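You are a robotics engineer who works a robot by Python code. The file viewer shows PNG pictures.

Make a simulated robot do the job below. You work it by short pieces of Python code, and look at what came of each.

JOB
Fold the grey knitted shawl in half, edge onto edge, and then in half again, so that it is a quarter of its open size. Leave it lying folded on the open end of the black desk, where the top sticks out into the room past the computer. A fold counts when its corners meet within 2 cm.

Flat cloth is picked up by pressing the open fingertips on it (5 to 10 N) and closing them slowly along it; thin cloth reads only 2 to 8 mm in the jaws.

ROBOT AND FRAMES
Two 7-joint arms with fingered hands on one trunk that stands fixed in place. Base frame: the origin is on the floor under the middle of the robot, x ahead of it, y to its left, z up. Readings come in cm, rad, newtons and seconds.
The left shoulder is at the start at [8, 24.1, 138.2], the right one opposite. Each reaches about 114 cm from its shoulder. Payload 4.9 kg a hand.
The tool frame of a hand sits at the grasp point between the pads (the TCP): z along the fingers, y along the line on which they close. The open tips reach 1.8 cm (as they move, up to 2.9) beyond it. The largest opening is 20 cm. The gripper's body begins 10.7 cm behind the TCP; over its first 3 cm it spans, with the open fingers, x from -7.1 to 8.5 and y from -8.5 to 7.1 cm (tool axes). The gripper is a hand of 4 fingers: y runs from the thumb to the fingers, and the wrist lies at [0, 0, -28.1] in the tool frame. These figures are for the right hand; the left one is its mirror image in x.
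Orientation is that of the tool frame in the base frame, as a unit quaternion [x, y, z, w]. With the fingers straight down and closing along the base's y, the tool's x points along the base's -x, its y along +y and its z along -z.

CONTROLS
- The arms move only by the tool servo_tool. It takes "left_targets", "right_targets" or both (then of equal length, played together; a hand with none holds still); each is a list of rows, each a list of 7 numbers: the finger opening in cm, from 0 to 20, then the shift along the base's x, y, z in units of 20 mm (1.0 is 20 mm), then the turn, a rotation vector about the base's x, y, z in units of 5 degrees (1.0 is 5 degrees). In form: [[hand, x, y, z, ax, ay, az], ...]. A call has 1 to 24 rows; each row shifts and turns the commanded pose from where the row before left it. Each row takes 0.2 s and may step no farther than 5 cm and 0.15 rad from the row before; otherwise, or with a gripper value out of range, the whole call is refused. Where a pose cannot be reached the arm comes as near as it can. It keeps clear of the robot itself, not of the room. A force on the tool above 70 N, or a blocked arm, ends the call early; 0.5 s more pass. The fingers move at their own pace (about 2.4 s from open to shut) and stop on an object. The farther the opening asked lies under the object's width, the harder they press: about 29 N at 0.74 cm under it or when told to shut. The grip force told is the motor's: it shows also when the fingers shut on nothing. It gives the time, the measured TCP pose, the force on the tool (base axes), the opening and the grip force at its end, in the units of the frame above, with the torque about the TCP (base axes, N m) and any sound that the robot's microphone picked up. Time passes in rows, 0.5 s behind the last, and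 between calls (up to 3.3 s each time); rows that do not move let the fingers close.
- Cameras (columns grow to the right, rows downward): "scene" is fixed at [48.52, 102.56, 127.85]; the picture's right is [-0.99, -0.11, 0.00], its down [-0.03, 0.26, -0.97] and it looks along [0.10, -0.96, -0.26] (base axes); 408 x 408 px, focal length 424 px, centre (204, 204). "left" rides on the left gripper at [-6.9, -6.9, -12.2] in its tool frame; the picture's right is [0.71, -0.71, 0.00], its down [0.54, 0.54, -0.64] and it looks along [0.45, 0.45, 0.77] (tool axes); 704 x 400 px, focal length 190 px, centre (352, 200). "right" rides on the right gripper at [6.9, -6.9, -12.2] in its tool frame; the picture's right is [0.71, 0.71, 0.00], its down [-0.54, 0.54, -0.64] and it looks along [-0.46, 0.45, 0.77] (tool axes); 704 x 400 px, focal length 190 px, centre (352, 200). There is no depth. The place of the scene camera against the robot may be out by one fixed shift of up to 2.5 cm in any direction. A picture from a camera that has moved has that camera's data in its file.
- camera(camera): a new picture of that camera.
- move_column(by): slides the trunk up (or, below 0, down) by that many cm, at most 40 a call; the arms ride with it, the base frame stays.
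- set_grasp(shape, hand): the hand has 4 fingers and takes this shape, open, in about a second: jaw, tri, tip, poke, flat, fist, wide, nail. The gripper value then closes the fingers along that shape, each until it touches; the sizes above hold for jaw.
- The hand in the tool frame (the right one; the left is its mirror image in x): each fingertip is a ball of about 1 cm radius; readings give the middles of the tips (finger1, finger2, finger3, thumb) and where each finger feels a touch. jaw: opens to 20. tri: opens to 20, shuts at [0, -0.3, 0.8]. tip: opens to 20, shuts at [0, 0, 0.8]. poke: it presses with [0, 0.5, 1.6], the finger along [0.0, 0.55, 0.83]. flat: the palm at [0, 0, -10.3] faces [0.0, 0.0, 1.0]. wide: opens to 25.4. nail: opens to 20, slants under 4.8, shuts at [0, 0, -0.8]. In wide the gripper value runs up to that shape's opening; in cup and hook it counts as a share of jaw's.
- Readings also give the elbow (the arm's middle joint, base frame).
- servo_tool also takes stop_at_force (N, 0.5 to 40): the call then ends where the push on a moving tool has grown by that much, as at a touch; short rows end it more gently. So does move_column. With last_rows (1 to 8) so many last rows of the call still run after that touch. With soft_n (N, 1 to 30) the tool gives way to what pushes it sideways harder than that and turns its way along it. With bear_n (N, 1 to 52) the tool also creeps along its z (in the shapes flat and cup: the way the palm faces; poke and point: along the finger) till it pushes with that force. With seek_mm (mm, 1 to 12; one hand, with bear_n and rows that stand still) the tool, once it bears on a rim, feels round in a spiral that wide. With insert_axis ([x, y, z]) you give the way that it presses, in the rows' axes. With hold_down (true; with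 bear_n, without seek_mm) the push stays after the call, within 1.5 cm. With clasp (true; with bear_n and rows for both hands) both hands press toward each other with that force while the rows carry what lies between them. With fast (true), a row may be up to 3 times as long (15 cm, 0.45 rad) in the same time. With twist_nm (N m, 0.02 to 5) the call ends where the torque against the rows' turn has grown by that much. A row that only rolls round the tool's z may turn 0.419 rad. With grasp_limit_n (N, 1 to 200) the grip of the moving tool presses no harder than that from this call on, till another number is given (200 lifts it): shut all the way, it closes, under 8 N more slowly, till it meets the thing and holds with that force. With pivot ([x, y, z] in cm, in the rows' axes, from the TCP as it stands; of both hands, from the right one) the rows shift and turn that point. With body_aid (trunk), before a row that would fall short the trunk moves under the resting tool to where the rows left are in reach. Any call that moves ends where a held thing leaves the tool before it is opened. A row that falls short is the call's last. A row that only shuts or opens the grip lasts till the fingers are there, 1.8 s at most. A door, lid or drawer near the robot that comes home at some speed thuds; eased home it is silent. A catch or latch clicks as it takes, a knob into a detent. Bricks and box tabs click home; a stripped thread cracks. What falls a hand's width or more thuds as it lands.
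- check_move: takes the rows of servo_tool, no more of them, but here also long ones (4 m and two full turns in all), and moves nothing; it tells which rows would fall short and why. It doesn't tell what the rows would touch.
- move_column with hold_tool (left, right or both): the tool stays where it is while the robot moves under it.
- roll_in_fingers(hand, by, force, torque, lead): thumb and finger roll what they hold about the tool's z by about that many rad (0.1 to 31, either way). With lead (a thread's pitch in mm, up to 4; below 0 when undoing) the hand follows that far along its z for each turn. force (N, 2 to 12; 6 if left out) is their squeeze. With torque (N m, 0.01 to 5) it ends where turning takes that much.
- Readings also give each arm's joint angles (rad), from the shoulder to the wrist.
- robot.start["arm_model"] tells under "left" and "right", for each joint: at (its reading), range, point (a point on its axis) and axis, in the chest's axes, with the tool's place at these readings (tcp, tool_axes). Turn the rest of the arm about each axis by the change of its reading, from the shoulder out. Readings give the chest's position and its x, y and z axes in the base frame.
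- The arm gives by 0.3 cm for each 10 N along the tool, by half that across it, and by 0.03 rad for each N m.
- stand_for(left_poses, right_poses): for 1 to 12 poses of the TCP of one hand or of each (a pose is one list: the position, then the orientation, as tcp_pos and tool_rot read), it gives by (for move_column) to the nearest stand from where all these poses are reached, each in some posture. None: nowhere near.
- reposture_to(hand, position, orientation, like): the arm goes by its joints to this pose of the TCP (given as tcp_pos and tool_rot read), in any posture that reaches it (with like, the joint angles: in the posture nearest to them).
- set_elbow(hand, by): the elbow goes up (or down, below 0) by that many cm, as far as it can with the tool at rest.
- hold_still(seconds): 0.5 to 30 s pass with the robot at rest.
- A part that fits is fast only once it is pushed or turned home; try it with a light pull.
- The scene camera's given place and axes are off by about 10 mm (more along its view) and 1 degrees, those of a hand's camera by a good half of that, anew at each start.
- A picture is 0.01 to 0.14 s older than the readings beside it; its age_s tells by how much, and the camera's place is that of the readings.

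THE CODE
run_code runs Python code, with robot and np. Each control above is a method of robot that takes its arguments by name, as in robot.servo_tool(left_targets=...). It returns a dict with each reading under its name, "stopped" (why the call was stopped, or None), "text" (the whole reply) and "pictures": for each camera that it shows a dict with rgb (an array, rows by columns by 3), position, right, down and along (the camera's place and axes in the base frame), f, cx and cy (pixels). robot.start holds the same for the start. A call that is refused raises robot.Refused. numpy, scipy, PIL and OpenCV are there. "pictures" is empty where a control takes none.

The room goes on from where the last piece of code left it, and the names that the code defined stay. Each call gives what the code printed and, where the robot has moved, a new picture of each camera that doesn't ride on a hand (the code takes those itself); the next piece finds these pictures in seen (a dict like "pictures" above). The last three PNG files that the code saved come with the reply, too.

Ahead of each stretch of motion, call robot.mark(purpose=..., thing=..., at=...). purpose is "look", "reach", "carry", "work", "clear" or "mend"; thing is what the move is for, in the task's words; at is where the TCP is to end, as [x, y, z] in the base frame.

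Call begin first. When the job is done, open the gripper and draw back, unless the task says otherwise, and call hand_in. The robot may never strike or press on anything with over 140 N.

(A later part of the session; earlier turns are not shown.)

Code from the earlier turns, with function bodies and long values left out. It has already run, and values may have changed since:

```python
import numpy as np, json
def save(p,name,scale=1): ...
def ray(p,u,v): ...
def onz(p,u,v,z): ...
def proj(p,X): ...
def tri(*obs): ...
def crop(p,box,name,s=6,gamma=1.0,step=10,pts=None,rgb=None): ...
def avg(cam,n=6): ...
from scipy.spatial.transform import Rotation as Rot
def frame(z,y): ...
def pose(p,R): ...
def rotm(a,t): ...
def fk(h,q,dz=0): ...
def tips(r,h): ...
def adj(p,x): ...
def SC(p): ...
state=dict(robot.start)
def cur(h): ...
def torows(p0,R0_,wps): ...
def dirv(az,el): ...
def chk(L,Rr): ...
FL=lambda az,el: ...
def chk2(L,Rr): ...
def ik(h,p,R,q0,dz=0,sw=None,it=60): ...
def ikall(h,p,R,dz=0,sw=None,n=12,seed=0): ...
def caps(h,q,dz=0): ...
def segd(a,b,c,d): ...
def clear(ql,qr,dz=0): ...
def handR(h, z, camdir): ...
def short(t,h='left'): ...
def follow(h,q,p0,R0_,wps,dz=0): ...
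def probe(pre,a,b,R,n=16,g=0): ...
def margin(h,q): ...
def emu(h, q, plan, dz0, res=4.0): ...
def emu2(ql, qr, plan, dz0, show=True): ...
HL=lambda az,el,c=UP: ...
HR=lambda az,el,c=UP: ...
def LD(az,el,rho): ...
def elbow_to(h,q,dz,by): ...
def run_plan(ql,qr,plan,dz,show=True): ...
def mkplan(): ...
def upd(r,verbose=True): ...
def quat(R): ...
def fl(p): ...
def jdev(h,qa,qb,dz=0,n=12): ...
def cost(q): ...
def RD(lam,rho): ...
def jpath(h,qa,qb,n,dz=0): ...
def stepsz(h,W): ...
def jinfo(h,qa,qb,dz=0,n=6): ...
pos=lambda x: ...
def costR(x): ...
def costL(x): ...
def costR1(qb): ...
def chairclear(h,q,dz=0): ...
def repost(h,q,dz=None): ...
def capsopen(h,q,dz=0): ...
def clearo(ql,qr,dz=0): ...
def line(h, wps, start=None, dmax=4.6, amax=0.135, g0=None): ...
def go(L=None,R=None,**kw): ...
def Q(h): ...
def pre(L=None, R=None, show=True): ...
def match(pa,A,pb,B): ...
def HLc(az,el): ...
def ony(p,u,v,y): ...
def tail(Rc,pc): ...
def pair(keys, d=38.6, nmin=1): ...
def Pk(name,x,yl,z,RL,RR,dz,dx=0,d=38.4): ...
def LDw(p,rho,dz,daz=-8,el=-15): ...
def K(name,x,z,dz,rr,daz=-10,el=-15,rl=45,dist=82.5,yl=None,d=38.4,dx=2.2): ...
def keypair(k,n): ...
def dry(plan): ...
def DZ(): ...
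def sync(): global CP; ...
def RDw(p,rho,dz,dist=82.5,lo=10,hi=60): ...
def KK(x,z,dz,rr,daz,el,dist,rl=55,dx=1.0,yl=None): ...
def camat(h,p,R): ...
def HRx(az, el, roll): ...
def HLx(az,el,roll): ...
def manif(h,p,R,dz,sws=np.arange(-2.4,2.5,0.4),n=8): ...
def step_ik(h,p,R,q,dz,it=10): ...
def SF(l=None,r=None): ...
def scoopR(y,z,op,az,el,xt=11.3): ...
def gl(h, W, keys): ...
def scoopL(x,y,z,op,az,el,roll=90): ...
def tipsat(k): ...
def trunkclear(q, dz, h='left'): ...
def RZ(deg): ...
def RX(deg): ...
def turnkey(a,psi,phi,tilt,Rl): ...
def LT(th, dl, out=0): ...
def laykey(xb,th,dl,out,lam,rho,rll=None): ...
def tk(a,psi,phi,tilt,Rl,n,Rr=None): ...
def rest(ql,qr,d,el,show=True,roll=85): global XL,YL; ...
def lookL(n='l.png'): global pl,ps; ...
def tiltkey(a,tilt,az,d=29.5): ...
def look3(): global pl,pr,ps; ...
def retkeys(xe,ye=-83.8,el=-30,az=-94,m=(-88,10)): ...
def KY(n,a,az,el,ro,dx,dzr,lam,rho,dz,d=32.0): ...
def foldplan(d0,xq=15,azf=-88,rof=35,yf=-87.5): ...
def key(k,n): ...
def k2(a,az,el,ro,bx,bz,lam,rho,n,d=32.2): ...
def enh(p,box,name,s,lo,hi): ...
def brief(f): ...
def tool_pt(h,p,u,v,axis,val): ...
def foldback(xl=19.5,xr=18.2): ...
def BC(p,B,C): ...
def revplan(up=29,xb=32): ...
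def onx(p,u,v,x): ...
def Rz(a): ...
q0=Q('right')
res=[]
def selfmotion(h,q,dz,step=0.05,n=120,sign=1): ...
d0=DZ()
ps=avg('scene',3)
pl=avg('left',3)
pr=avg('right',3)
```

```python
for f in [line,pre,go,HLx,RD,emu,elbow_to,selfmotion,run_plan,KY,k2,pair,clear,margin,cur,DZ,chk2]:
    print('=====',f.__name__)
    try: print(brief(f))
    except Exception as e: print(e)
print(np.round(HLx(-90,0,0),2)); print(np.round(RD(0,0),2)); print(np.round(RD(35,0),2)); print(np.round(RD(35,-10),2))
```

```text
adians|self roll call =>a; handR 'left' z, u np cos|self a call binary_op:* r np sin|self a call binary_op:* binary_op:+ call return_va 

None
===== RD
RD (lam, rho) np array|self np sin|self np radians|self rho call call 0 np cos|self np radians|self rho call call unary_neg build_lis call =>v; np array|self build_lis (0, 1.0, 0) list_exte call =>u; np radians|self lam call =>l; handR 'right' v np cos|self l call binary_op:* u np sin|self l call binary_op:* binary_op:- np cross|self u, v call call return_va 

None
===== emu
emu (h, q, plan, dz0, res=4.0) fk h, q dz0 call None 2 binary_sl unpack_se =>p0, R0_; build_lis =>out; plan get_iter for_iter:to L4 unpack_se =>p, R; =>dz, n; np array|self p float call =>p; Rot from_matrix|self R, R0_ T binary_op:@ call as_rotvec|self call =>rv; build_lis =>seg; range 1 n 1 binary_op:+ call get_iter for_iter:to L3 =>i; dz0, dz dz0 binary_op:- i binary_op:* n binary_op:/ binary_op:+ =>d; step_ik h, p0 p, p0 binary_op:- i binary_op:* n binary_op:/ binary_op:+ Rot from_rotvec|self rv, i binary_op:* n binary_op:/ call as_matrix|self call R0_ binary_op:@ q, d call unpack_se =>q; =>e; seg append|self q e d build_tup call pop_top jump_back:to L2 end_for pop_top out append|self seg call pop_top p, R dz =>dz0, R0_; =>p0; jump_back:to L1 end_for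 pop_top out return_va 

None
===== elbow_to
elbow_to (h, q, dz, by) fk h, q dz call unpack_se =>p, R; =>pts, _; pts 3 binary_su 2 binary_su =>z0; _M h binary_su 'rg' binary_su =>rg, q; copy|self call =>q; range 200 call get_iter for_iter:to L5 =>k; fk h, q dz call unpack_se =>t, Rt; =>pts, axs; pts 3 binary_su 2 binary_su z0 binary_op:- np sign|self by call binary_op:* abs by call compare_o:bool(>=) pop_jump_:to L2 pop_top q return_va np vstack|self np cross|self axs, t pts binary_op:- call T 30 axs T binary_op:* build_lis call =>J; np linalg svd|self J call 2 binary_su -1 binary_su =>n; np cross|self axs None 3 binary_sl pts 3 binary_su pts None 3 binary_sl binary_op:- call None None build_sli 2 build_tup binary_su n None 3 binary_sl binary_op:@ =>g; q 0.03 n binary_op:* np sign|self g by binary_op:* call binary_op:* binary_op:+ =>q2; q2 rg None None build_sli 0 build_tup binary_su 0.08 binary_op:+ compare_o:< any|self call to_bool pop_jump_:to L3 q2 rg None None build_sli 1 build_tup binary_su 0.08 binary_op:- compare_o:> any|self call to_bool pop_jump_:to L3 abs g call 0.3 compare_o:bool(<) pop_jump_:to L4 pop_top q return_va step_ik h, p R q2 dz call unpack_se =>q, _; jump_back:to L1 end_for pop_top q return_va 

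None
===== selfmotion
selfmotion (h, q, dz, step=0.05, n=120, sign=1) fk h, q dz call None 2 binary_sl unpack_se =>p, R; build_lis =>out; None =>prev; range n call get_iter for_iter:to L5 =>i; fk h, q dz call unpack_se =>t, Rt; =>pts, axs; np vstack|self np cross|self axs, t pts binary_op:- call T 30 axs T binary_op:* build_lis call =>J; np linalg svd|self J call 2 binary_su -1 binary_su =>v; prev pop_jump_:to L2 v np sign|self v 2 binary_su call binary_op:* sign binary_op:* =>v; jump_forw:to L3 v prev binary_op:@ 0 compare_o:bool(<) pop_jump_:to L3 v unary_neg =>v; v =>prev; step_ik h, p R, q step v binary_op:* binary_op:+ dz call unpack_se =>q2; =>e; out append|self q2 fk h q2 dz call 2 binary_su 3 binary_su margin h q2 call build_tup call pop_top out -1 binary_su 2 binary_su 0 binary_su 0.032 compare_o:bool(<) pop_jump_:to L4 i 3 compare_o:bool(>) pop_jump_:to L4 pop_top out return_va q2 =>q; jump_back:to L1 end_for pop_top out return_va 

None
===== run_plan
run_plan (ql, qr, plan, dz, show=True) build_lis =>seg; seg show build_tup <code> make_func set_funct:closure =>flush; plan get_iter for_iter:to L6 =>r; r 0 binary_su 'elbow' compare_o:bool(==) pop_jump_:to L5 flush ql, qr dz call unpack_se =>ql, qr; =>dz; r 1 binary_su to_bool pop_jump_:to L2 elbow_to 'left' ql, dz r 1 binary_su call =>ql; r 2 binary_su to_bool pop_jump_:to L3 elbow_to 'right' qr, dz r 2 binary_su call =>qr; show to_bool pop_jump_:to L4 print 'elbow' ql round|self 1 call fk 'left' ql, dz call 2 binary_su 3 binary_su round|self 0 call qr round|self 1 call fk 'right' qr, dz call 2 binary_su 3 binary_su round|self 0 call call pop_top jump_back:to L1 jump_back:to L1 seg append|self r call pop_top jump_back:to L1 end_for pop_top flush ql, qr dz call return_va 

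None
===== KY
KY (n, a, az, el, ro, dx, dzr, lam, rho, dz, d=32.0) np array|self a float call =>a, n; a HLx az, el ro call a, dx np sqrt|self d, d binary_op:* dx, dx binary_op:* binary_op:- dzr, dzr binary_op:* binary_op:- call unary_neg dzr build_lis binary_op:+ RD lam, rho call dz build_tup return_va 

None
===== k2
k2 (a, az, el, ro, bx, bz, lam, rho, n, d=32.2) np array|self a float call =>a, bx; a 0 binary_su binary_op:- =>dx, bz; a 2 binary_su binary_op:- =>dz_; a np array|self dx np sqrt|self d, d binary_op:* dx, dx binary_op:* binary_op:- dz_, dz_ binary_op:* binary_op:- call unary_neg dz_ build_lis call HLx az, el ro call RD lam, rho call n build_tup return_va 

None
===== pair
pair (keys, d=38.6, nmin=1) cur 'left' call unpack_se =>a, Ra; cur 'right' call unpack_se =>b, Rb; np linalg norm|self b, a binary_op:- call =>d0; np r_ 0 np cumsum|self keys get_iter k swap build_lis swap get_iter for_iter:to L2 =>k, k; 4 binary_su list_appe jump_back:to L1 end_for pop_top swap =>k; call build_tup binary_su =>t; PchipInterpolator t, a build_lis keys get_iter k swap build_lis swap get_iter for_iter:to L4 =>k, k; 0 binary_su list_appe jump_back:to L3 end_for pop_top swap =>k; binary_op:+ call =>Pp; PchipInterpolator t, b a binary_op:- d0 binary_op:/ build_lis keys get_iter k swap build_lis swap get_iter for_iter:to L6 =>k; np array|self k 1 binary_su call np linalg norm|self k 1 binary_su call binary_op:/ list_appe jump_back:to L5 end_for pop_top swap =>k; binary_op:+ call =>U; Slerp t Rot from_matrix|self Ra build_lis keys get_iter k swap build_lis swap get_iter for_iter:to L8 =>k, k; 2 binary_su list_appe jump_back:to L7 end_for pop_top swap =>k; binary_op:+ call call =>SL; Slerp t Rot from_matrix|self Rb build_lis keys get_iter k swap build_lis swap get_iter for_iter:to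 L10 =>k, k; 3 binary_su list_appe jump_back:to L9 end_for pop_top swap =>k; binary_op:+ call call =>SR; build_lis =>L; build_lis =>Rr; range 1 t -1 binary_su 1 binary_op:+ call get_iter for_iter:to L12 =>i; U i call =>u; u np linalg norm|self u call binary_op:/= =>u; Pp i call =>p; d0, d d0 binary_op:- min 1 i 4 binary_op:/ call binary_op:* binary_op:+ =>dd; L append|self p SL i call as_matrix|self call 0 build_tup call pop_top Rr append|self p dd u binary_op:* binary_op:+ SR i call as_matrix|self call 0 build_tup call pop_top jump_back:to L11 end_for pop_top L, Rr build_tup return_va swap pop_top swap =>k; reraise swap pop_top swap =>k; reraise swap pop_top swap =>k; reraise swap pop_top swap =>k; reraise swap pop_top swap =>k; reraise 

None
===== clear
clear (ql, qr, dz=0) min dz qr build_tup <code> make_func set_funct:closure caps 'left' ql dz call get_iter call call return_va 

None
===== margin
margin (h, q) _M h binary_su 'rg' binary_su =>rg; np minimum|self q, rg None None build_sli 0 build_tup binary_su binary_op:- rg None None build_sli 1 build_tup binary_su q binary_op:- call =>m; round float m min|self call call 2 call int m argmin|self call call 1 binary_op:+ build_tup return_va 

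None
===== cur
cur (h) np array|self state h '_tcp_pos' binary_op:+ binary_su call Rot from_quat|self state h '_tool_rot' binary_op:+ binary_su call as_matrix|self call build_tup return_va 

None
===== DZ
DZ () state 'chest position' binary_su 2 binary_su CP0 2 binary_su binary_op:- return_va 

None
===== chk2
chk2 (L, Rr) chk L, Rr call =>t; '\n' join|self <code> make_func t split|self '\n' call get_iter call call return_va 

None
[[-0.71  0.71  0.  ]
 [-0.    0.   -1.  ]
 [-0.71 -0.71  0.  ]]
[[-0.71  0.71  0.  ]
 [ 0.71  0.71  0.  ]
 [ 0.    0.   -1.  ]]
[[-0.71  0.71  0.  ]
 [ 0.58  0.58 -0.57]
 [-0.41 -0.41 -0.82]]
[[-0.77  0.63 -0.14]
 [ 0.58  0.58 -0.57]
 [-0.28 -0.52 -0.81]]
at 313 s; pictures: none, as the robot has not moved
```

```python
print(brief(line)); print(brief(pre)); print(brief(go))
ql=np.array(state['left_joint angles']); qr=np.array(state['right_joint angles']); dz=DZ(); print(dz)
L=line('left',[((19,-76,83.5),HLx(-95,-19,-12),6,3),((26,-64,88),HLx(-85,-3,0),8,5),((28,-58,92),HLx(-80,14,0),9,4)])
p0,R0=cur('right')
R=line('right',[(p0,R0,0,2),((18,-115,88),RD(45,-3),0,4),((28,-116,100),RD(35,-10),0,6)])
print(len(L),len(R))
pre(L,R)
```

```text
line (h, wps, start=None, dmax=4.6, amax=0.135, g0=None) start pop_jump_:to L1 cur h call jump_forw:to L2 start unpack_se =>p0, R0_; g0 pop_jump_:to L3 state h '_gripper_width' binary_op:+ binary_su jump_forw:to L4 g0 =>g0; build_lis =>out; wps get_iter for_iter:to L10 =>w; np array|self w 0 binary_su float call =>p, w; 1 binary_su =>R; Rot from_matrix|self R, R0_ T binary_op:@ call as_rotvec|self call =>rv; len w call 3 compare_o:bool(>) pop_jump_:to L6 w 3 binary_su jump_forw:to L7 int max np linalg norm|self p, p0 binary_op:- call dmax binary_op:/ np linalg norm|self rv call amax binary_op:/ call call 1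 binary_op:+ =>n; range 1 n 1 binary_op:+ call get_iter for_iter:to L9 =>i, out; append|self p0, p p0 binary_op:- i binary_op:* n binary_op:/ binary_op:+ Rot from_rotvec|self rv, i binary_op:* n binary_op:/ call as_matrix|self call R0_ binary_op:@ w 2 binary_su build_tup call pop_top jump_back:to L8 end_for pop_top p, R =>R0_, p0; jump_back:to L5 end_for pop_top out return_va 

None
pre (L=None, R=None, show=True) max len L copy to_bool pop_jump_:to L1 pop_top build_lis call len R copy to_bool pop_jump_:to L2 pop_top build_lis call call =>n; DZ call =>d; L copy to_bool pop_jump_:to L3 pop_top fk 'left' Q 'left' call d call None 2 binary_sl build_lis =>Lp, R; copy to_bool pop_jump_:to L4 pop_top fk 'right' Q 'right' call d call None 2 binary_sl build_lis =>Rp; Lp, Lp -1 binary_su build_lis n len Lp call binary_op:- binary_op:* binary_op:+ =>Lp, Rp; Rp -1 binary_su build_lis n len Rp call binary_op:- binary_op:* binary_op:+ =>Rp; emu 'left' Q 'left' call Lp get_iter w swap build_lis swap get_iter for_iter:to L6 =>w, w; 0 binary_su w 1 binary_su d 1 build_tup list_appe jump_back:to L5 end_for pop_top swap =>w; d call =>A; emu 'right' Q 'right' call Rp get_iter w swap build_lis swap get_iter for_iter:to L8 =>w, w; 0 binary_su w 1 binary_su d 1 build_tup list_appe jump_back:to L7 end_for pop_top swap =>w; d call =>B; show to_bool pop_jump_:to L13 'left' A build_tup 'right' B build_tup build_tup get_iter for_iter:to L10 unpack_se =>h; =>X; print h n, X -1 binary_su -1 binary_su 0 binary_su round|self 2 call 'e%.2f' max <code> make_func X get_iter call call binary_op:% min h build_tup <code> make_func set_funct:closure X get_iter call call fk h X -1 binary_su -1 binary_su 0 binary_su d call 2 binary_su 3 binary_su round|self 0 call call pop_top jump_back:to L9 end_for pop_top print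 'clear' min d build_tup <code> make_func set_funct:closure zip A, B call get_iter call call '|' chk2 L copy to_bool pop_jump_:to L11 pop_top Lp R copy to_bool pop_jump_:to L12 pop_top Rp call call pop_top A -1 binary_su -1 binary_su 0 binary_su B -1 binary_su -1 binary_su 0 binary_su build_tup return_va swap pop_top swap =>w; reraise swap pop_top swap =>w; reraise 

None
go (L=None, R=None, **kw) build_map =>a; L to_bool pop_jump_:to L1 R to_bool pop_jump_:to L1 max len L call len R call call =>n, L; L -1 binary_su build_lis n len L call binary_op:- binary_op:* binary_op:+ =>L, R; R -1 binary_su build_lis n len R call binary_op:- binary_op:* binary_op:+ =>R; L to_bool pop_jump_:to L2 torows build_lis cur 'left' call list_exte L list_appe call_intr:INTRINSIC_LIST_TO_TUPLE call_func a 'left_targets' =>; R to_bool pop_jump_:to L3 torows build_lis cur 'right' call list_exte R list_appe call_intr:INTRINSIC_LIST_TO_TUPLE call_func a 'right_targets' =>; upd robot servo_tool () build_map a dict_merg kw dict_merg call_func call return_va 

None
-20.540000000000006
12 12
left 12 [-1.18  0.29 -0.15  1.63  0.58 -0.11  1.84] e0.03 (0.46, 1) [14.  8. 75.]
right 12 [ 1.59  2.02 -2.39  1.02  1.81 -0.9  -1.45] e0.82 (0.03, 3) [ 10. -66. 134.]
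clear (np.float64(12.4), 'cam', 'fo') | every row is in reach
at 313 s; pictures: scene
```

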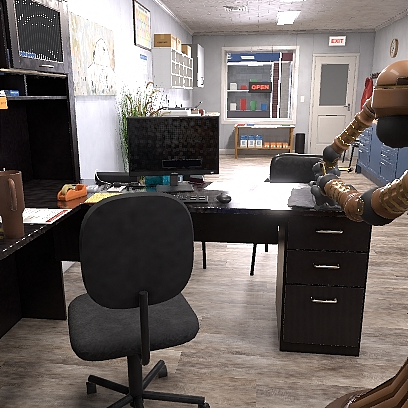

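```python
def tryplan(lp,lR,rp,rR):
    L=line('left',[((19,-76,83.5),HLx(-95,-19,-12),6,3),(lp,lR,9,9)])
    R=line('right',[(p0,R0,0,2),((18,-115,88),RD(45,-3),0,4),(rp,rR,0,6)])
    a,b=pre(L,R)
    return a,b,L,R
a,b,L,R=tryplan((32,-56,90),HLx(-78,10,0),(28,-116,100),RD(35,-10))
for sg in (1,-1):
    S=selfmotion('right',b,dz,sign=sg)
    print('sign',sg,len(S))
    for q,e,m in S[::6]: print(q.round(2),e.round(0),m,clear(a,q,dz))
```

```text
left 12 [-1.17  0.26 -0.08  1.66  0.56 -0.2   1.84] e0.03 (0.46, 1) [14.  9. 75.]
right 12 [ 1.59  2.02 -2.39  1.02  1.81 -0.9  -1.45] e0.82 (0.03, 3) [ 10. -66. 134.]
clear (np.float64(12.4), 'cam', 'fo') | every row is in reach
sign 1 120
[ 1.6   2.01 -2.36  1.02  1.78 -0.92 -1.45] [ 10. -66. 133.] (0.16, 2) (np.float64(23.4), 'cam', 'sh')
[ 1.66  1.94 -2.16  1.02  1.6  -1.01 -1.43] [  8. -67. 131.] (0.21, 1) (np.float64(23.4), 'cam', 'sh')
[ 1.71  1.85 -1.96  1.02  1.42 -1.12 -1.44] [  6. -68. 128.] (0.16, 1) (np.float64(23.1), 'cam', 'up')
[ 1.74  1.76 -1.77  1.02  1.25 -1.22 -1.47] [  5. -69. 124.] (0.13, 1) (np.float64(22.7), 'cam', 'up')
[ 1.75  1.65 -1.58  1.02  1.08 -1.32 -1.51] [  4. -69. 121.] (0.12, 1) (np.float64(22.1), 'cam', 'up')
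[ 1.74  1.55 -1.38  1.02  0.9  -1.41 -1.57] [  4. -69. 117.] (0.13, 1) (np.float64(21.2), 'cam', 'up')
[ 1.71  1.46 -1.19  1.02  0.72 -1.49 -1.65] [  5. -69. 113.] (0.15, 1) (np.float64(20.0), 'cam', 'up')
[ 1.67  1.37 -1.    1.02  0.55 -1.56 -1.73] [  7. -69. 110.] (0.2, 1) (np.float64(18.7), 'cam', 'up')
[ 1.61  1.29 -0.8   1.02  0.37 -1.6  -1.83] [  9. -69. 108.] (0.26, 1) (np.float64(17.0), 'cam', 'up')
[ 1.53  1.23 -0.6   1.02  0.19 -1.63 -1.92] [ 12. -68. 105.] (0.34, 1) (np.float64(15.3), 'cam', 'up')
[ 1.45  1.19 -0.4   1.02  0.02 -1.64 -2.02] [ 15. -67. 104.] (0.37, 6) (np.float64(13.4), 'cam', 'up')
[ 1.35  1.16 -0.2   1.02 -0.15 -1.63 -2.12] [ 18. -66. 103.] (0.37, 6) (np.float64(11.5), 'cam', 'up')
[ 1.26  1.16  0.01  1.02 -0.32 -1.61 -2.21] [ 21. -65. 103.] (0.4, 6) (np.float64(9.4), 'fing', 'up')
[ 1.16  1.17  0.22  1.02 -0.49 -1.57 -2.3 ] [ 24. -64. 103.] (0.44, 6) (np.float64(7.7), 'fing', 'up')
[ 1.07  1.19  0.42  1.02 -0.66 -1.52 -2.38] [ 27. -63. 104.] (0.49, 6) (np.float64(7.0), 'fing', 'up')
[ 0.98  1.24  0.63  1.02 -0.82 -1.45 -2.46] [ 30. -62. 106.] (0.55, 7) (np.float64(6.8), 'cam', 'up')
[ 0.91  1.31  0.83  1.02 -0.99 -1.37 -2.52] [ 33. -61. 108.] (0.48, 7) (np.float64(7.1), 'cam', 'up')
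[ 0.85  1.38  1.03  1.01 -1.16 -1.28 -2.57] [ 35. -60. 111.] (0.43, 7) (np.float64(8.2), 'cam', 'up')
[ 0.8   1.48  1.23  1.01 -1.33 -1.17 -2.61] [ 36. -59. 114.] (0.39, 7) (np.float64(9.9), 'cam', 'up')
[ 0.78  1.57  1.42  1.01 -1.51 -1.07 -2.63] [ 37. -59. 118.] (0.37, 7) (np.float64(11.9), 'cam', 'up')
sign -1 5
[ 1.57  2.03 -2.43  1.02  1.84 -0.88 -1.46] [ 11. -66. 134.] (0.14, 2) (np.float64(23.4), 'cam', 'sh')
at 313 s; pictures: scene
```

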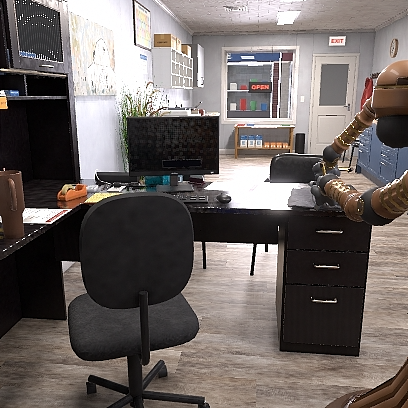

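```python
S=selfmotion('right',b,dz,sign=1)
for idx in (42,50,58):
  q0=S[idx][0]; print('--- start elbow',S[idx][1].round(0))
  for ap,lam,rho in (((26,-90,138),70,0),((26,-96,137),70,0),((30,-92,138),70,-10),((22,-96,137),70,0),((26,-100,137),75,0)):
    o=emu('right',q0,[(ap,RD(lam,rho),dz,12)],dz)[0]
    qe=o[-1][0]; 
    s='%s lam%d q%s e%.2f m%s el%s'%(ap,lam,qe.round(2),max(e for _,e,_ in o),margin('right',qe),fk('right',qe,dz)[2][3].round(0))
    for off,el in ((12,30),):
        P=np.array(ap)+[0,off,-34]
        ol=emu('left',a,[(P,HLx(-85,el,0),dz,8)],dz)[0]; qle=ol[-1][0]
        s+=' | L e%.2f %s clr %s'%(ol[-1][1],margin('left',qle),clear(qle,qe,dz))
    print(s)
```

```text
--- start elbow [  7. -69. 110.]
(26, -90, 138) lam70 q[ 1.84  1.46 -0.69  2.02  0.4  -1.98 -1.56] e1.81 m(0.03, 1) el[ -1. -69. 115.] | L e0.02 (0.68, 4) clr (np.float64(15.2), 'up', 'sh')
(26, -96, 137) lam70 q[ 1.84  1.46 -0.72  1.9   0.37 -1.9  -1.58] e0.02 m(0.03, 1) el[ -1. -69. 115.] | L e3.01 (0.39, 4) clr (np.float64(8.3), 'up', 'sh')
(30, -92, 138) lam70 q[ 1.84  1.61 -0.86  1.91  0.46 -1.98 -1.54] e0.27 m(0.03, 1) el[ -1. -68. 122.] | L e0.03 (0.32, 4) clr (np.float64(8.7), 'up', 'sh')
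(22, -96, 137) lam70 q[ 1.84  1.39 -0.61  1.94  0.33 -1.92 -1.7 ] e0.02 m(0.03, 1) el[ -1. -68. 112.] | L e2.87 (0.03, 4) clr (np.float64(0.1), 'up', 'sh')
(26, -100, 137) lam75 q[ 1.84  1.42 -0.73  1.85  0.27 -1.76 -1.61] e0.02 m(0.03, 1) el[ -1. -68. 113.] | L e7.64 (0.03, 4) clr (np.float64(-0.0), 'up', 'sh')
--- start elbow [ 10. -68. 107.]
(26, -90, 138) lam70 q[ 1.84  1.46 -0.69  2.02  0.4  -1.98 -1.56] e1.81 m(0.03, 1) el[ -1. -69. 115.] | L e0.02 (0.68, 4) clr (np.float64(15.2), 'up', 'sh')
(26, -96, 137) lam70 q[ 1.74  1.39 -0.61  1.9   0.25 -1.94 -1.71] e0.00 m(0.07, 6) el[  3. -69. 112.] | L e3.01 (0.39, 4) clr (np.float64(8.3), 'up', 'sh')
(30, -92, 138) lam70 q[ 1.84  1.61 -0.86  1.91  0.46 -1.98 -1.54] e0.29 m(0.03, 1) el[ -1. -68. 122.] | L e0.03 (0.32, 4) clr (np.float64(8.7), 'up', 'sh')
(22, -96, 137) lam70 q[ 1.8   1.37 -0.57  1.94  0.28 -1.93 -1.74] e0.00 m(0.07, 1) el[  0. -68. 111.] | L e2.87 (0.03, 4) clr (np.float64(0.1), 'up', 'sh')
(26, -100, 137) lam75 q[ 1.76  1.36 -0.64  1.85  0.18 -1.78 -1.71] e0.00 m(0.11, 1) el[  2. -69. 111.] | L e7.64 (0.03, 4) clr (np.float64(-0.0), 'up', 'sh')
--- start elbow [ 14. -67. 104.]
(26, -90, 138) lam70 q[ 1.84  1.46 -0.69  2.02  0.4  -1.98 -1.56] e1.81 m(0.03, 1) el[ -1. -69. 115.] | L e0.02 (0.68, 4) clr (np.float64(15.2), 'up', 'sh')
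(26, -96, 137) lam70 q[ 1.56  1.29 -0.41  1.9   0.02 -1.97 -1.94] e0.00 m(0.04, 6) el[ 10. -69. 108.] | L e3.01 (0.39, 4) clr (np.float64(3.8), 'palm', 'up')
(30, -92, 138) lam70 q[ 1.15  1.24 -0.11  1.92 -0.48 -1.98 -2.45] e0.05 m(0.03, 6) el[ 26. -64. 106.] | L e0.03 (0.32, 4) clr (np.float64(-6.0), 'cam', 'up')
(22, -96, 137) lam70 q[ 1.62  1.28 -0.37  1.94  0.07 -1.97 -1.97] e0.00 m(0.04, 6) el[  8. -69. 108.] | L e2.87 (0.03, 4) clr (np.float64(0.1), 'up', 'sh')
(26, -100, 137) lam75 q[ 1.58  1.25 -0.43  1.85 -0.01 -1.8  -1.93] e0.00 m(0.21, 6) el[  9. -68. 107.] | L e7.64 (0.03, 4) clr (np.float64(-0.0), 'up', 'sh')
at 313 s; pictures: none, as the robot has not moved
```

```python
L=line('left',[((19,-76,83.5),HLx(-95,-19,-12),6,3),((26,-65,87),HLx(-86,-3,-3),8,5),((31,-58,90),HLx(-80,14,0),9,4)])
R=line('right',[(p0,R0,0,2),((18,-115,88),RD(45,-3),0,4),((28,-116,100),RD(35,-10),0,6)])
pre(L,R)
robot.mark(purpose='mend',thing='grey knitted shawl: lift it by its paired corners so the layers even out',at=[28,-116,100])
r=go(L,R)
print(r['stopped']); 
for h in('left','right'): print(h,state[h+'_tcp_pos'],state[h+'_joint angles'],state[h+'_elbow'],state[h+'_ft_force'],state[h+'_gripper_width'])
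save(avg('left',2),'l.png',1.5); save(avg('right',2),'r.png',1.5)
```

```text
left 12 [-0.93  0.32 -0.41  1.57  0.9  -0.05  1.6 ] e0.03 (0.46, 1) [17.  9. 76.]
right 12 [ 1.59  2.02 -2.39  1.02  1.81 -0.9  -1.45] e0.82 (0.03, 3) [ 10. -66. 134.]
clear (np.float64(12.4), 'cam', 'fo') | every row is in reach
t 316.8 stopped None dz -20.4
  left [30.88, -57.96, 89.98] q [-0.87  0.32 -0.5   1.56  0.89 -0.03  1.63] el [17.88, 9.53, 76.19] w 8.95 gf 0.0 F [-0.2, 0.6, 0.4]
  right [28.2, -115.96, 100.26] q [ 1.68  1.93 -2.13  1.03  1.56 -1.03 -1.42] el [6.86, -67.11, 131.3] w 0.02 gf 15.7 F [-0.7, 0.2, 0.0]
   ["left joints allow a turn about the tool's z of: [6.283, -2.094]", "right joints allow a turn about the tool's z of: [4.363, -1.571]", 'stops so far: 1']
None
left [30.88, -57.96, 89.98] [-0.866, 0.323, -0.496, 1.557, 0.887, -0.026, 1.63] [17.88, 9.53, 76.19] [-0.2, 0.6, 0.4] 8.95
right [28.2, -115.96, 100.26] [1.676, 1.927, -2.129, 1.031, 1.555, -1.026, -1.417] [6.86, -67.11, 131.3] [-0.7, 0.2, 0.0] 0.02
at 317 s; pictures: scene, l.png, r.png
```

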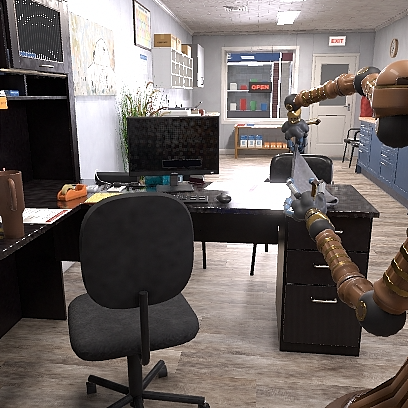

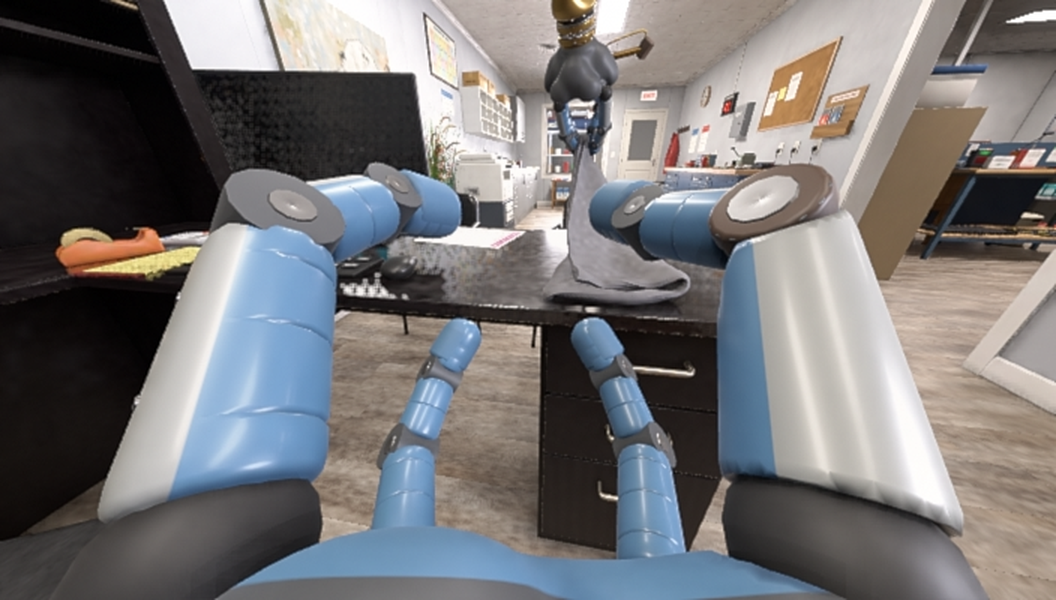

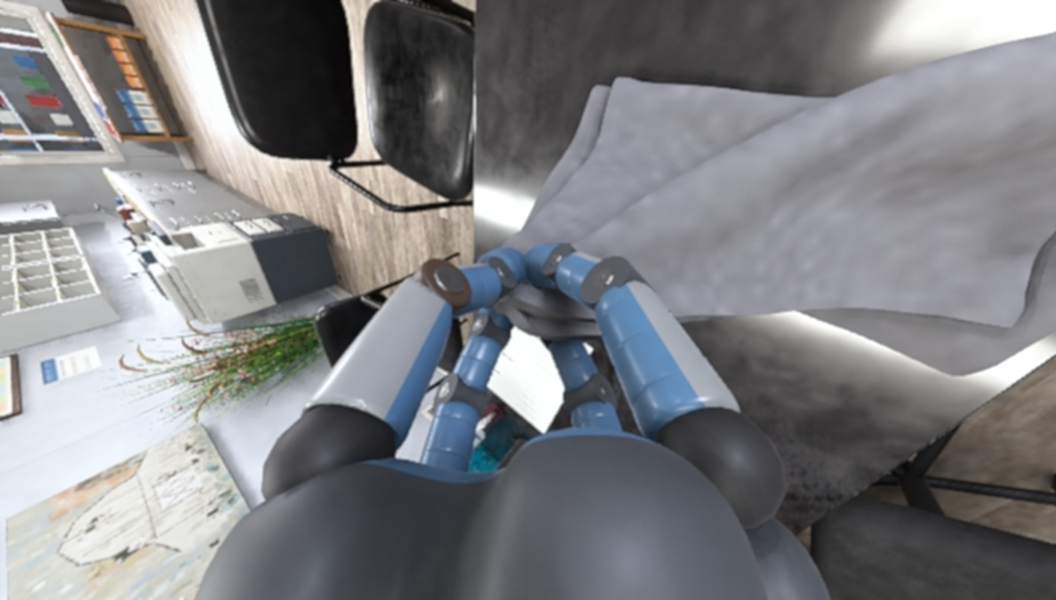

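```python
ql=Q('left'); qr=Q('right'); dz=DZ()
crop(avg('right',4),(290,150,450,270),'c.png',6)
for by in (-18,-22,-26):
  q0=elbow_to('right',qr,dz,by); print('---',by,q0.round(2),fk('right',q0,dz)[2][3].round(0))
  for ap,lam,rho in (((26,-90,138),80,0),((28,-90,137),80,-10),((28,-88,137),85,-10),((24,-90,137),80,0),((28,-92,137),75,-10)):
    o=emu('right',q0,[(ap,RD(lam,rho),dz,12)],dz)[0]
    qe=o[-1][0]; 
    s='%s lam%d rho%d q%s e%.2f m%s el%s'%(ap,lam,rho,qe.round(2),max(e for _,e,_ in o),margin('right',qe),fk('right',qe,dz)[2][3].round(0))
    P=np.array(ap)+[0,11,-34]
    ol=emu('left',ql,[(P,HLx(-85,30,0),dz,8)],dz)[0]; qle=ol[-1][0]
    s+=' | L e%.2f %s clr %s'%(ol[-1][1],margin('left',qle),clear(qle,qe,dz))
    print(s)
```

```text
--- -18 [ 1.71  1.43 -1.14  1.03  0.67 -1.51 -1.66] [  6. -69. 113.]
(26, -90, 138) lam80 rho0 q[ 1.84  1.39 -0.72  2.13  0.21 -1.94 -1.59] e0.01 m(0.03, 1) el[ -1. -68. 112.] | L e0.03 (0.59, 4) clr (np.float64(13.2), 'up', 'sh')
(28, -90, 137) lam80 rho-10 q[ 1.84  1.43 -0.8   2.11  0.2  -1.96 -1.67] e0.02 m(0.03, 1) el[ -1. -69. 114.] | L e0.00 (0.5, 4) clr (np.float64(12.3), 'up', 'sh')
(28, -88, 137) lam85 rho-10 q[ 1.84  1.37 -0.81  2.2   0.1  -1.94 -1.7 ] e0.02 m(0.03, 1) el[ -1. -68. 111.] | L e0.01 (0.7, 4) clr (np.float64(16.0), 'cam', 'fo')
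(24, -90, 137) lam80 rho0 q[ 1.84  1.33 -0.67  2.16  0.18 -1.94 -1.66] e0.04 m(0.03, 1) el[ -1. -68. 109.] | L e0.03 (0.59, 4) clr (np.float64(13.1), 'palm', 'up')
(28, -92, 137) lam75 rho-10 q[ 1.84  1.48 -0.8   2.02  0.29 -1.96 -1.65] e0.04 m(0.03, 1) el[ -1. -69. 116.] | L e0.84 (0.25, 4) clr (np.float64(6.8), 'up', 'sh')
--- -22 [ 1.64  1.32 -0.89  1.03  0.44 -1.58 -1.78] [  8. -69. 109.]
(26, -90, 138) lam80 rho0 q[ 1.84  1.39 -0.72  2.13  0.21 -1.94 -1.59] e0.01 m(0.03, 1) el[ -1. -68. 112.] | L e0.03 (0.59, 4) clr (np.float64(13.2), 'up', 'sh')
(28, -90, 137) lam80 rho-10 q[ 1.84  1.43 -0.8   2.11  0.2  -1.96 -1.67] e0.00 m(0.03, 1) el[ -1. -69. 114.] | L e0.00 (0.5, 4) clr (np.float64(12.3), 'up', 'sh')
(28, -88, 137) lam85 rho-10 q[ 1.84  1.37 -0.81  2.2   0.1  -1.94 -1.7 ] e0.02 m(0.03, 1) el[ -1. -68. 111.] | L e0.01 (0.7, 4) clr (np.float64(16.0), 'cam', 'fo')
(24, -90, 137) lam80 rho0 q[ 1.84  1.32 -0.67  2.16  0.18 -1.94 -1.66] e0.02 m(0.03, 1) el[ -1. -68. 109.] | L e0.03 (0.59, 4) clr (np.float64(13.0), 'palm', 'up')
(28, -92, 137) lam75 rho-10 q[ 1.84  1.48 -0.8   2.02  0.29 -1.97 -1.65] e0.00 m(0.03, 1) el[ -1. -69. 116.] | L e0.84 (0.25, 4) clr (np.float64(6.8), 'up', 'sh')
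--- -26 [ 1.5   1.21 -0.51  1.03  0.11 -1.64 -1.97] [ 13. -67. 104.]
(26, -90, 138) lam80 rho0 q[ 1.62  1.24 -0.5   2.13 -0.04 -1.97 -1.89] e0.01 m(0.04, 6) el[  8. -68. 106.] | L e0.03 (0.59, 4) clr (np.float64(4.8), 'palm', 'up')
(28, -90, 137) lam80 rho-10 q[ 1.62  1.26 -0.58  2.11 -0.06 -1.98 -1.99] e0.00 m(0.03, 6) el[  8. -68. 106.] | L e0.00 (0.5, 4) clr (np.float64(7.3), 'palm', 'up')
(28, -88, 137) lam85 rho-10 q[ 1.64  1.21 -0.61  2.2  -0.11 -1.94 -1.98] e0.01 m(0.07, 6) el[  7. -68. 105.] | L e0.01 (0.7, 4) clr (np.float64(7.2), 'palm', 'up')
(24, -90, 137) lam80 rho0 q[ 1.65  1.21 -0.48  2.16 -0.02 -1.96 -1.9 ] e0.01 m(0.05, 6) el[  7. -68. 105.] | L e0.03 (0.59, 4) clr (np.float64(4.2), 'palm', 'up')
(28, -92, 137) lam75 rho-10 q[ 1.4   1.2  -0.33  2.02 -0.26 -1.98 -2.24] e0.01 m(0.03, 6) el[ 17. -67. 105.] | L e0.84 (0.25, 4) clr (np.float64(-1.1), 'palm', 'up')
at 318 s; pictures: c.png
```

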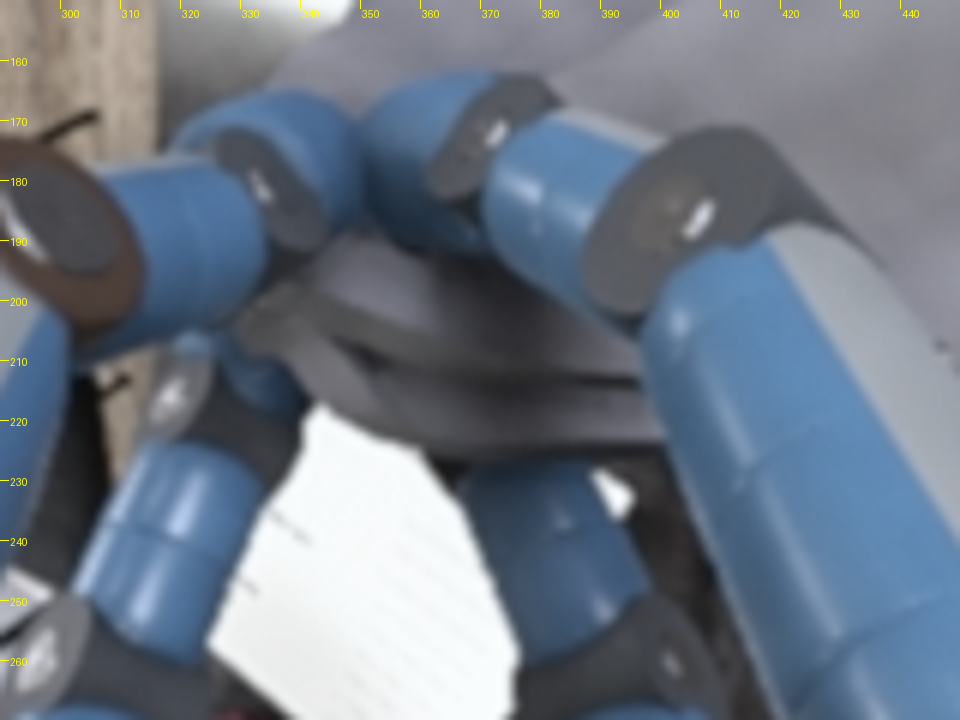

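```python
robot.mark(purpose='mend',thing='grey knitted shawl: hang it from its paired corners',at=[26,-90,138])
r=robot.set_elbow(hand='right',by=-20); upd(r)
print(r['text'][:300])
R=line('right',[((27,-108,116),RD(50,-6),0,5),((26,-95,131),RD(70,-2),0,6),((26,-91,136),RD(77,0),0,3),((26,-90,138),RD(80,0),0,3)])
pre(None,R)
```

```text
t 320.3 stopped None dz -20.4
  left [30.97, -57.94, 89.88] q [-0.88  0.32 -0.48  1.55  1.07 -0.03  1.44] el [17.79, 9.3, 76.24] w 8.95 gf 0.0 F [0.6, -0.2, -0.1]
  right [28.19, -116.05, 100.07] q [ 1.67  1.36 -0.98  1.02  0.53 -1.56 -1.74] el [7.21, -68.48, 110.47] w 0.02 gf 15.1 F [0.1, 0.3, -0.7]
   ['stops so far: 1']
t: 320.3
left_tcp_pos: [30.97, -57.94, 89.88]
left_tool_rot: [-0.187, -0.586, 0.7, -0.363]
left_ft_force: [0.6, -0.2, -0.1]
left_wrist_torque: [0.02, -0.01, -0.01]
left_gripper_width: 8.95
left_finger_force: 0.0
left_shape: jaw
left_fingertips: [[-5.41, 0.02, 0.79], [0.03, 5.45, 0.79], [5.5, 0.03, 0
left 17 [-0.88  0.32 -0.48  1.55  1.07 -0.03  1.44] e0.00 (0.99, 1) [18.  9. 76.]
right 17 [ 1.84  1.39 -0.72  2.13  0.21 -1.94 -1.59] e0.04 (0.03, 1) [ -1. -68. 112.]
clear (np.float64(19.6), 'cam', 'up') | every row is in reach
at 321 s; pictures: scene
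```

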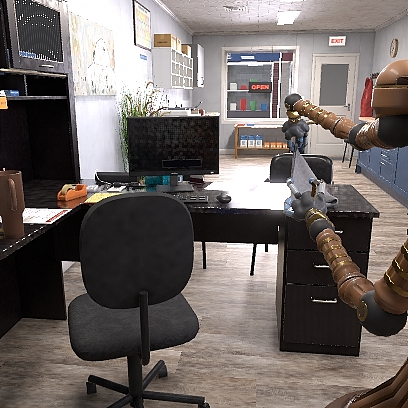

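```python
r=go(None,R)
ps=avg('scene',3); crop(ps,(230,40,400,230),'s.png',5)
pl=avg('left',3); save(pl,'l.png',1.8); pr=avg('right',3); save(pr,'r.png',1.5)
```

```text
t 325.2 stopped None dz -20.7
  left [30.95, -57.94, 89.93] q [-0.89  0.32 -0.46  1.56  1.   -0.04  1.5 ] el [17.68, 9.49, 76.02] w 8.95 gf 0.0 F [-0.3, -0.2, -0.1]
  right [25.88, -89.86, 137.86] q [ 1.61  1.23 -0.48  2.14 -0.05 -1.96 -1.91] el [8.33, -67.4, 105.95] w 0.05 gf 14.9 F [0.1, -0.4, -1.2]
   ["right joints allow a turn about the tool's z of: [6.283, -1.396]", 'stops so far: 1']
at 326 s; pictures: scene, s.png, l.png, r.png
```

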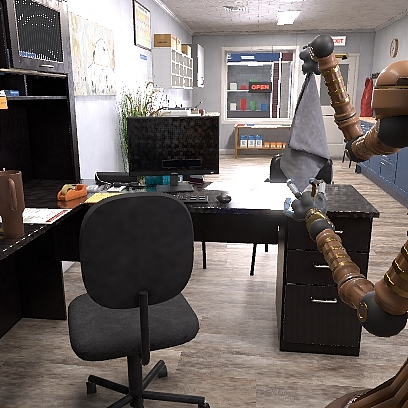

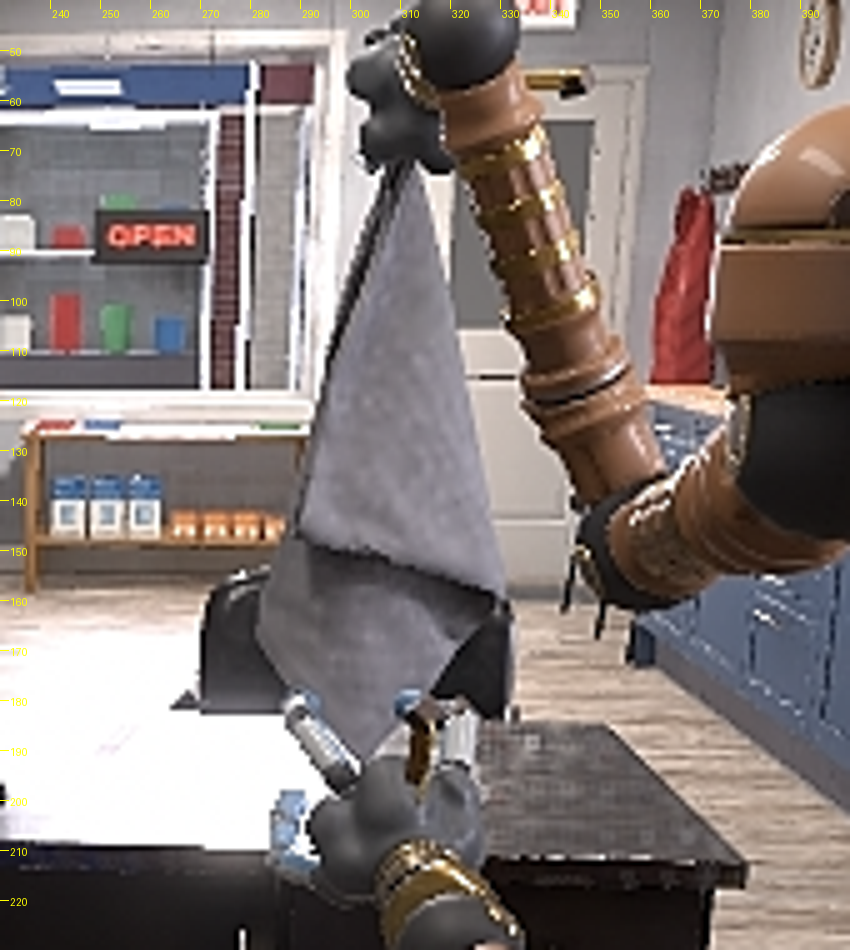

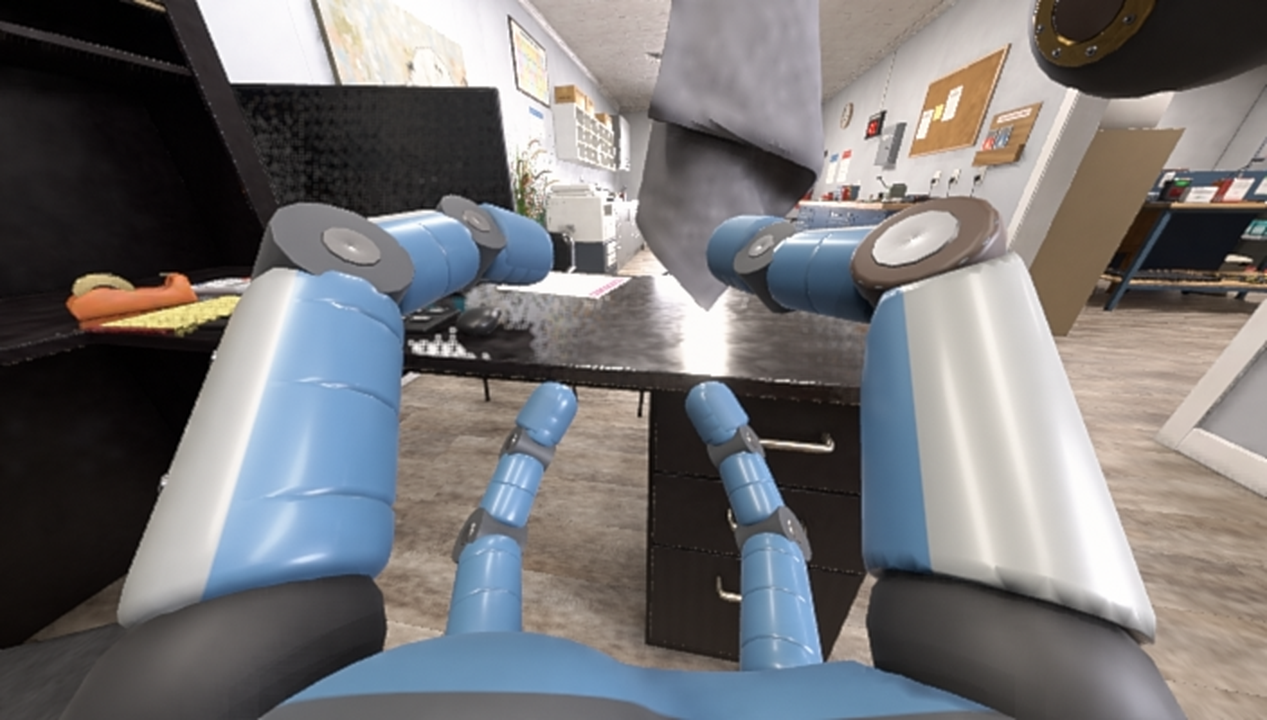

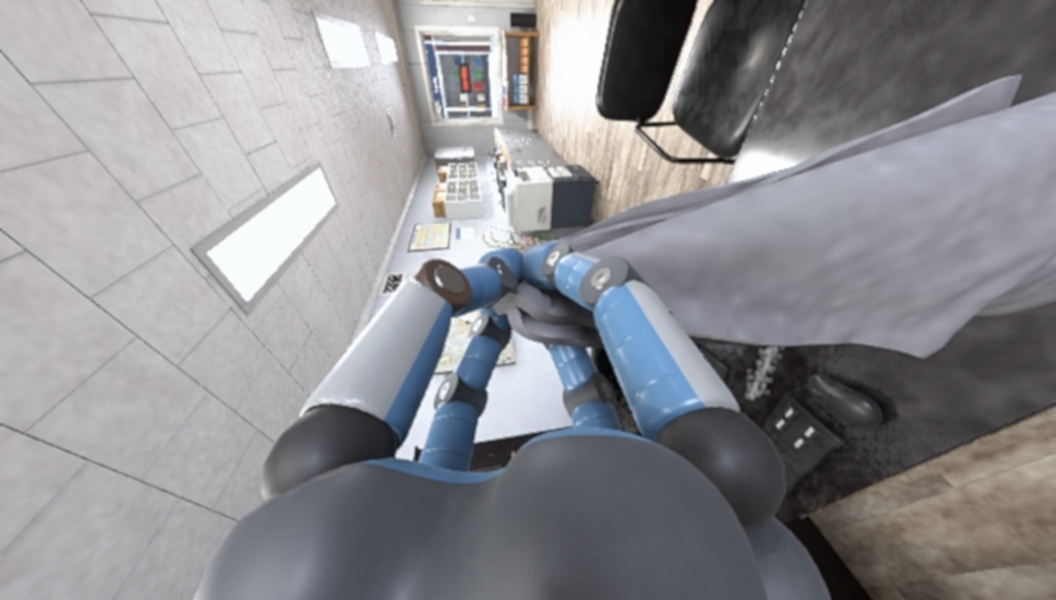

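```python
ps=avg('scene',6); pl=avg('left',6); pr=avg('right',6)
enh(ps,(270,60,345,200),'s.png',8,0,200)
enh(pl,(330,0,480,180),'l.png',6,0,220)
enh(pr,(380,30,704,270),'r.png',4,30,220)
print(brief(tri))
```

```text
tri (*obs) np zeros|self (3, 3) call =>A; np zeros|self 3 call =>b; build_lis =>L; obs get_iter for_iter:to L2 unpack_se =>p, u; =>v; ray p, u v call =>d, d; np linalg norm|self d call binary_op:/ =>d; np eye|self 3 call np outer|self d, d call binary_op:- =>M, A; M binary_op:+= =>A, b; M, p 'position' binary_su binary_op:@ binary_op:+= =>b, L; append|self M, p 'position' binary_su build_tup call pop_top jump_back:to L1 end_for pop_top np linalg solve|self A, b call =>X; X round|self 1 call L get_iter M o swap build_lis swap get_iter for_iter:to L4 unpack_se =>M, o; round float np linalg norm|self M, X o binary_op:- binary_op:@ call call 2 call list_appe jump_back:to L3 end_for pop_top swap =>o; =>M; build_tup return_va swap pop_top swap =>o; =>M; reraise 

None
at 327 s; pictures: s.png, l.png, r.png
```

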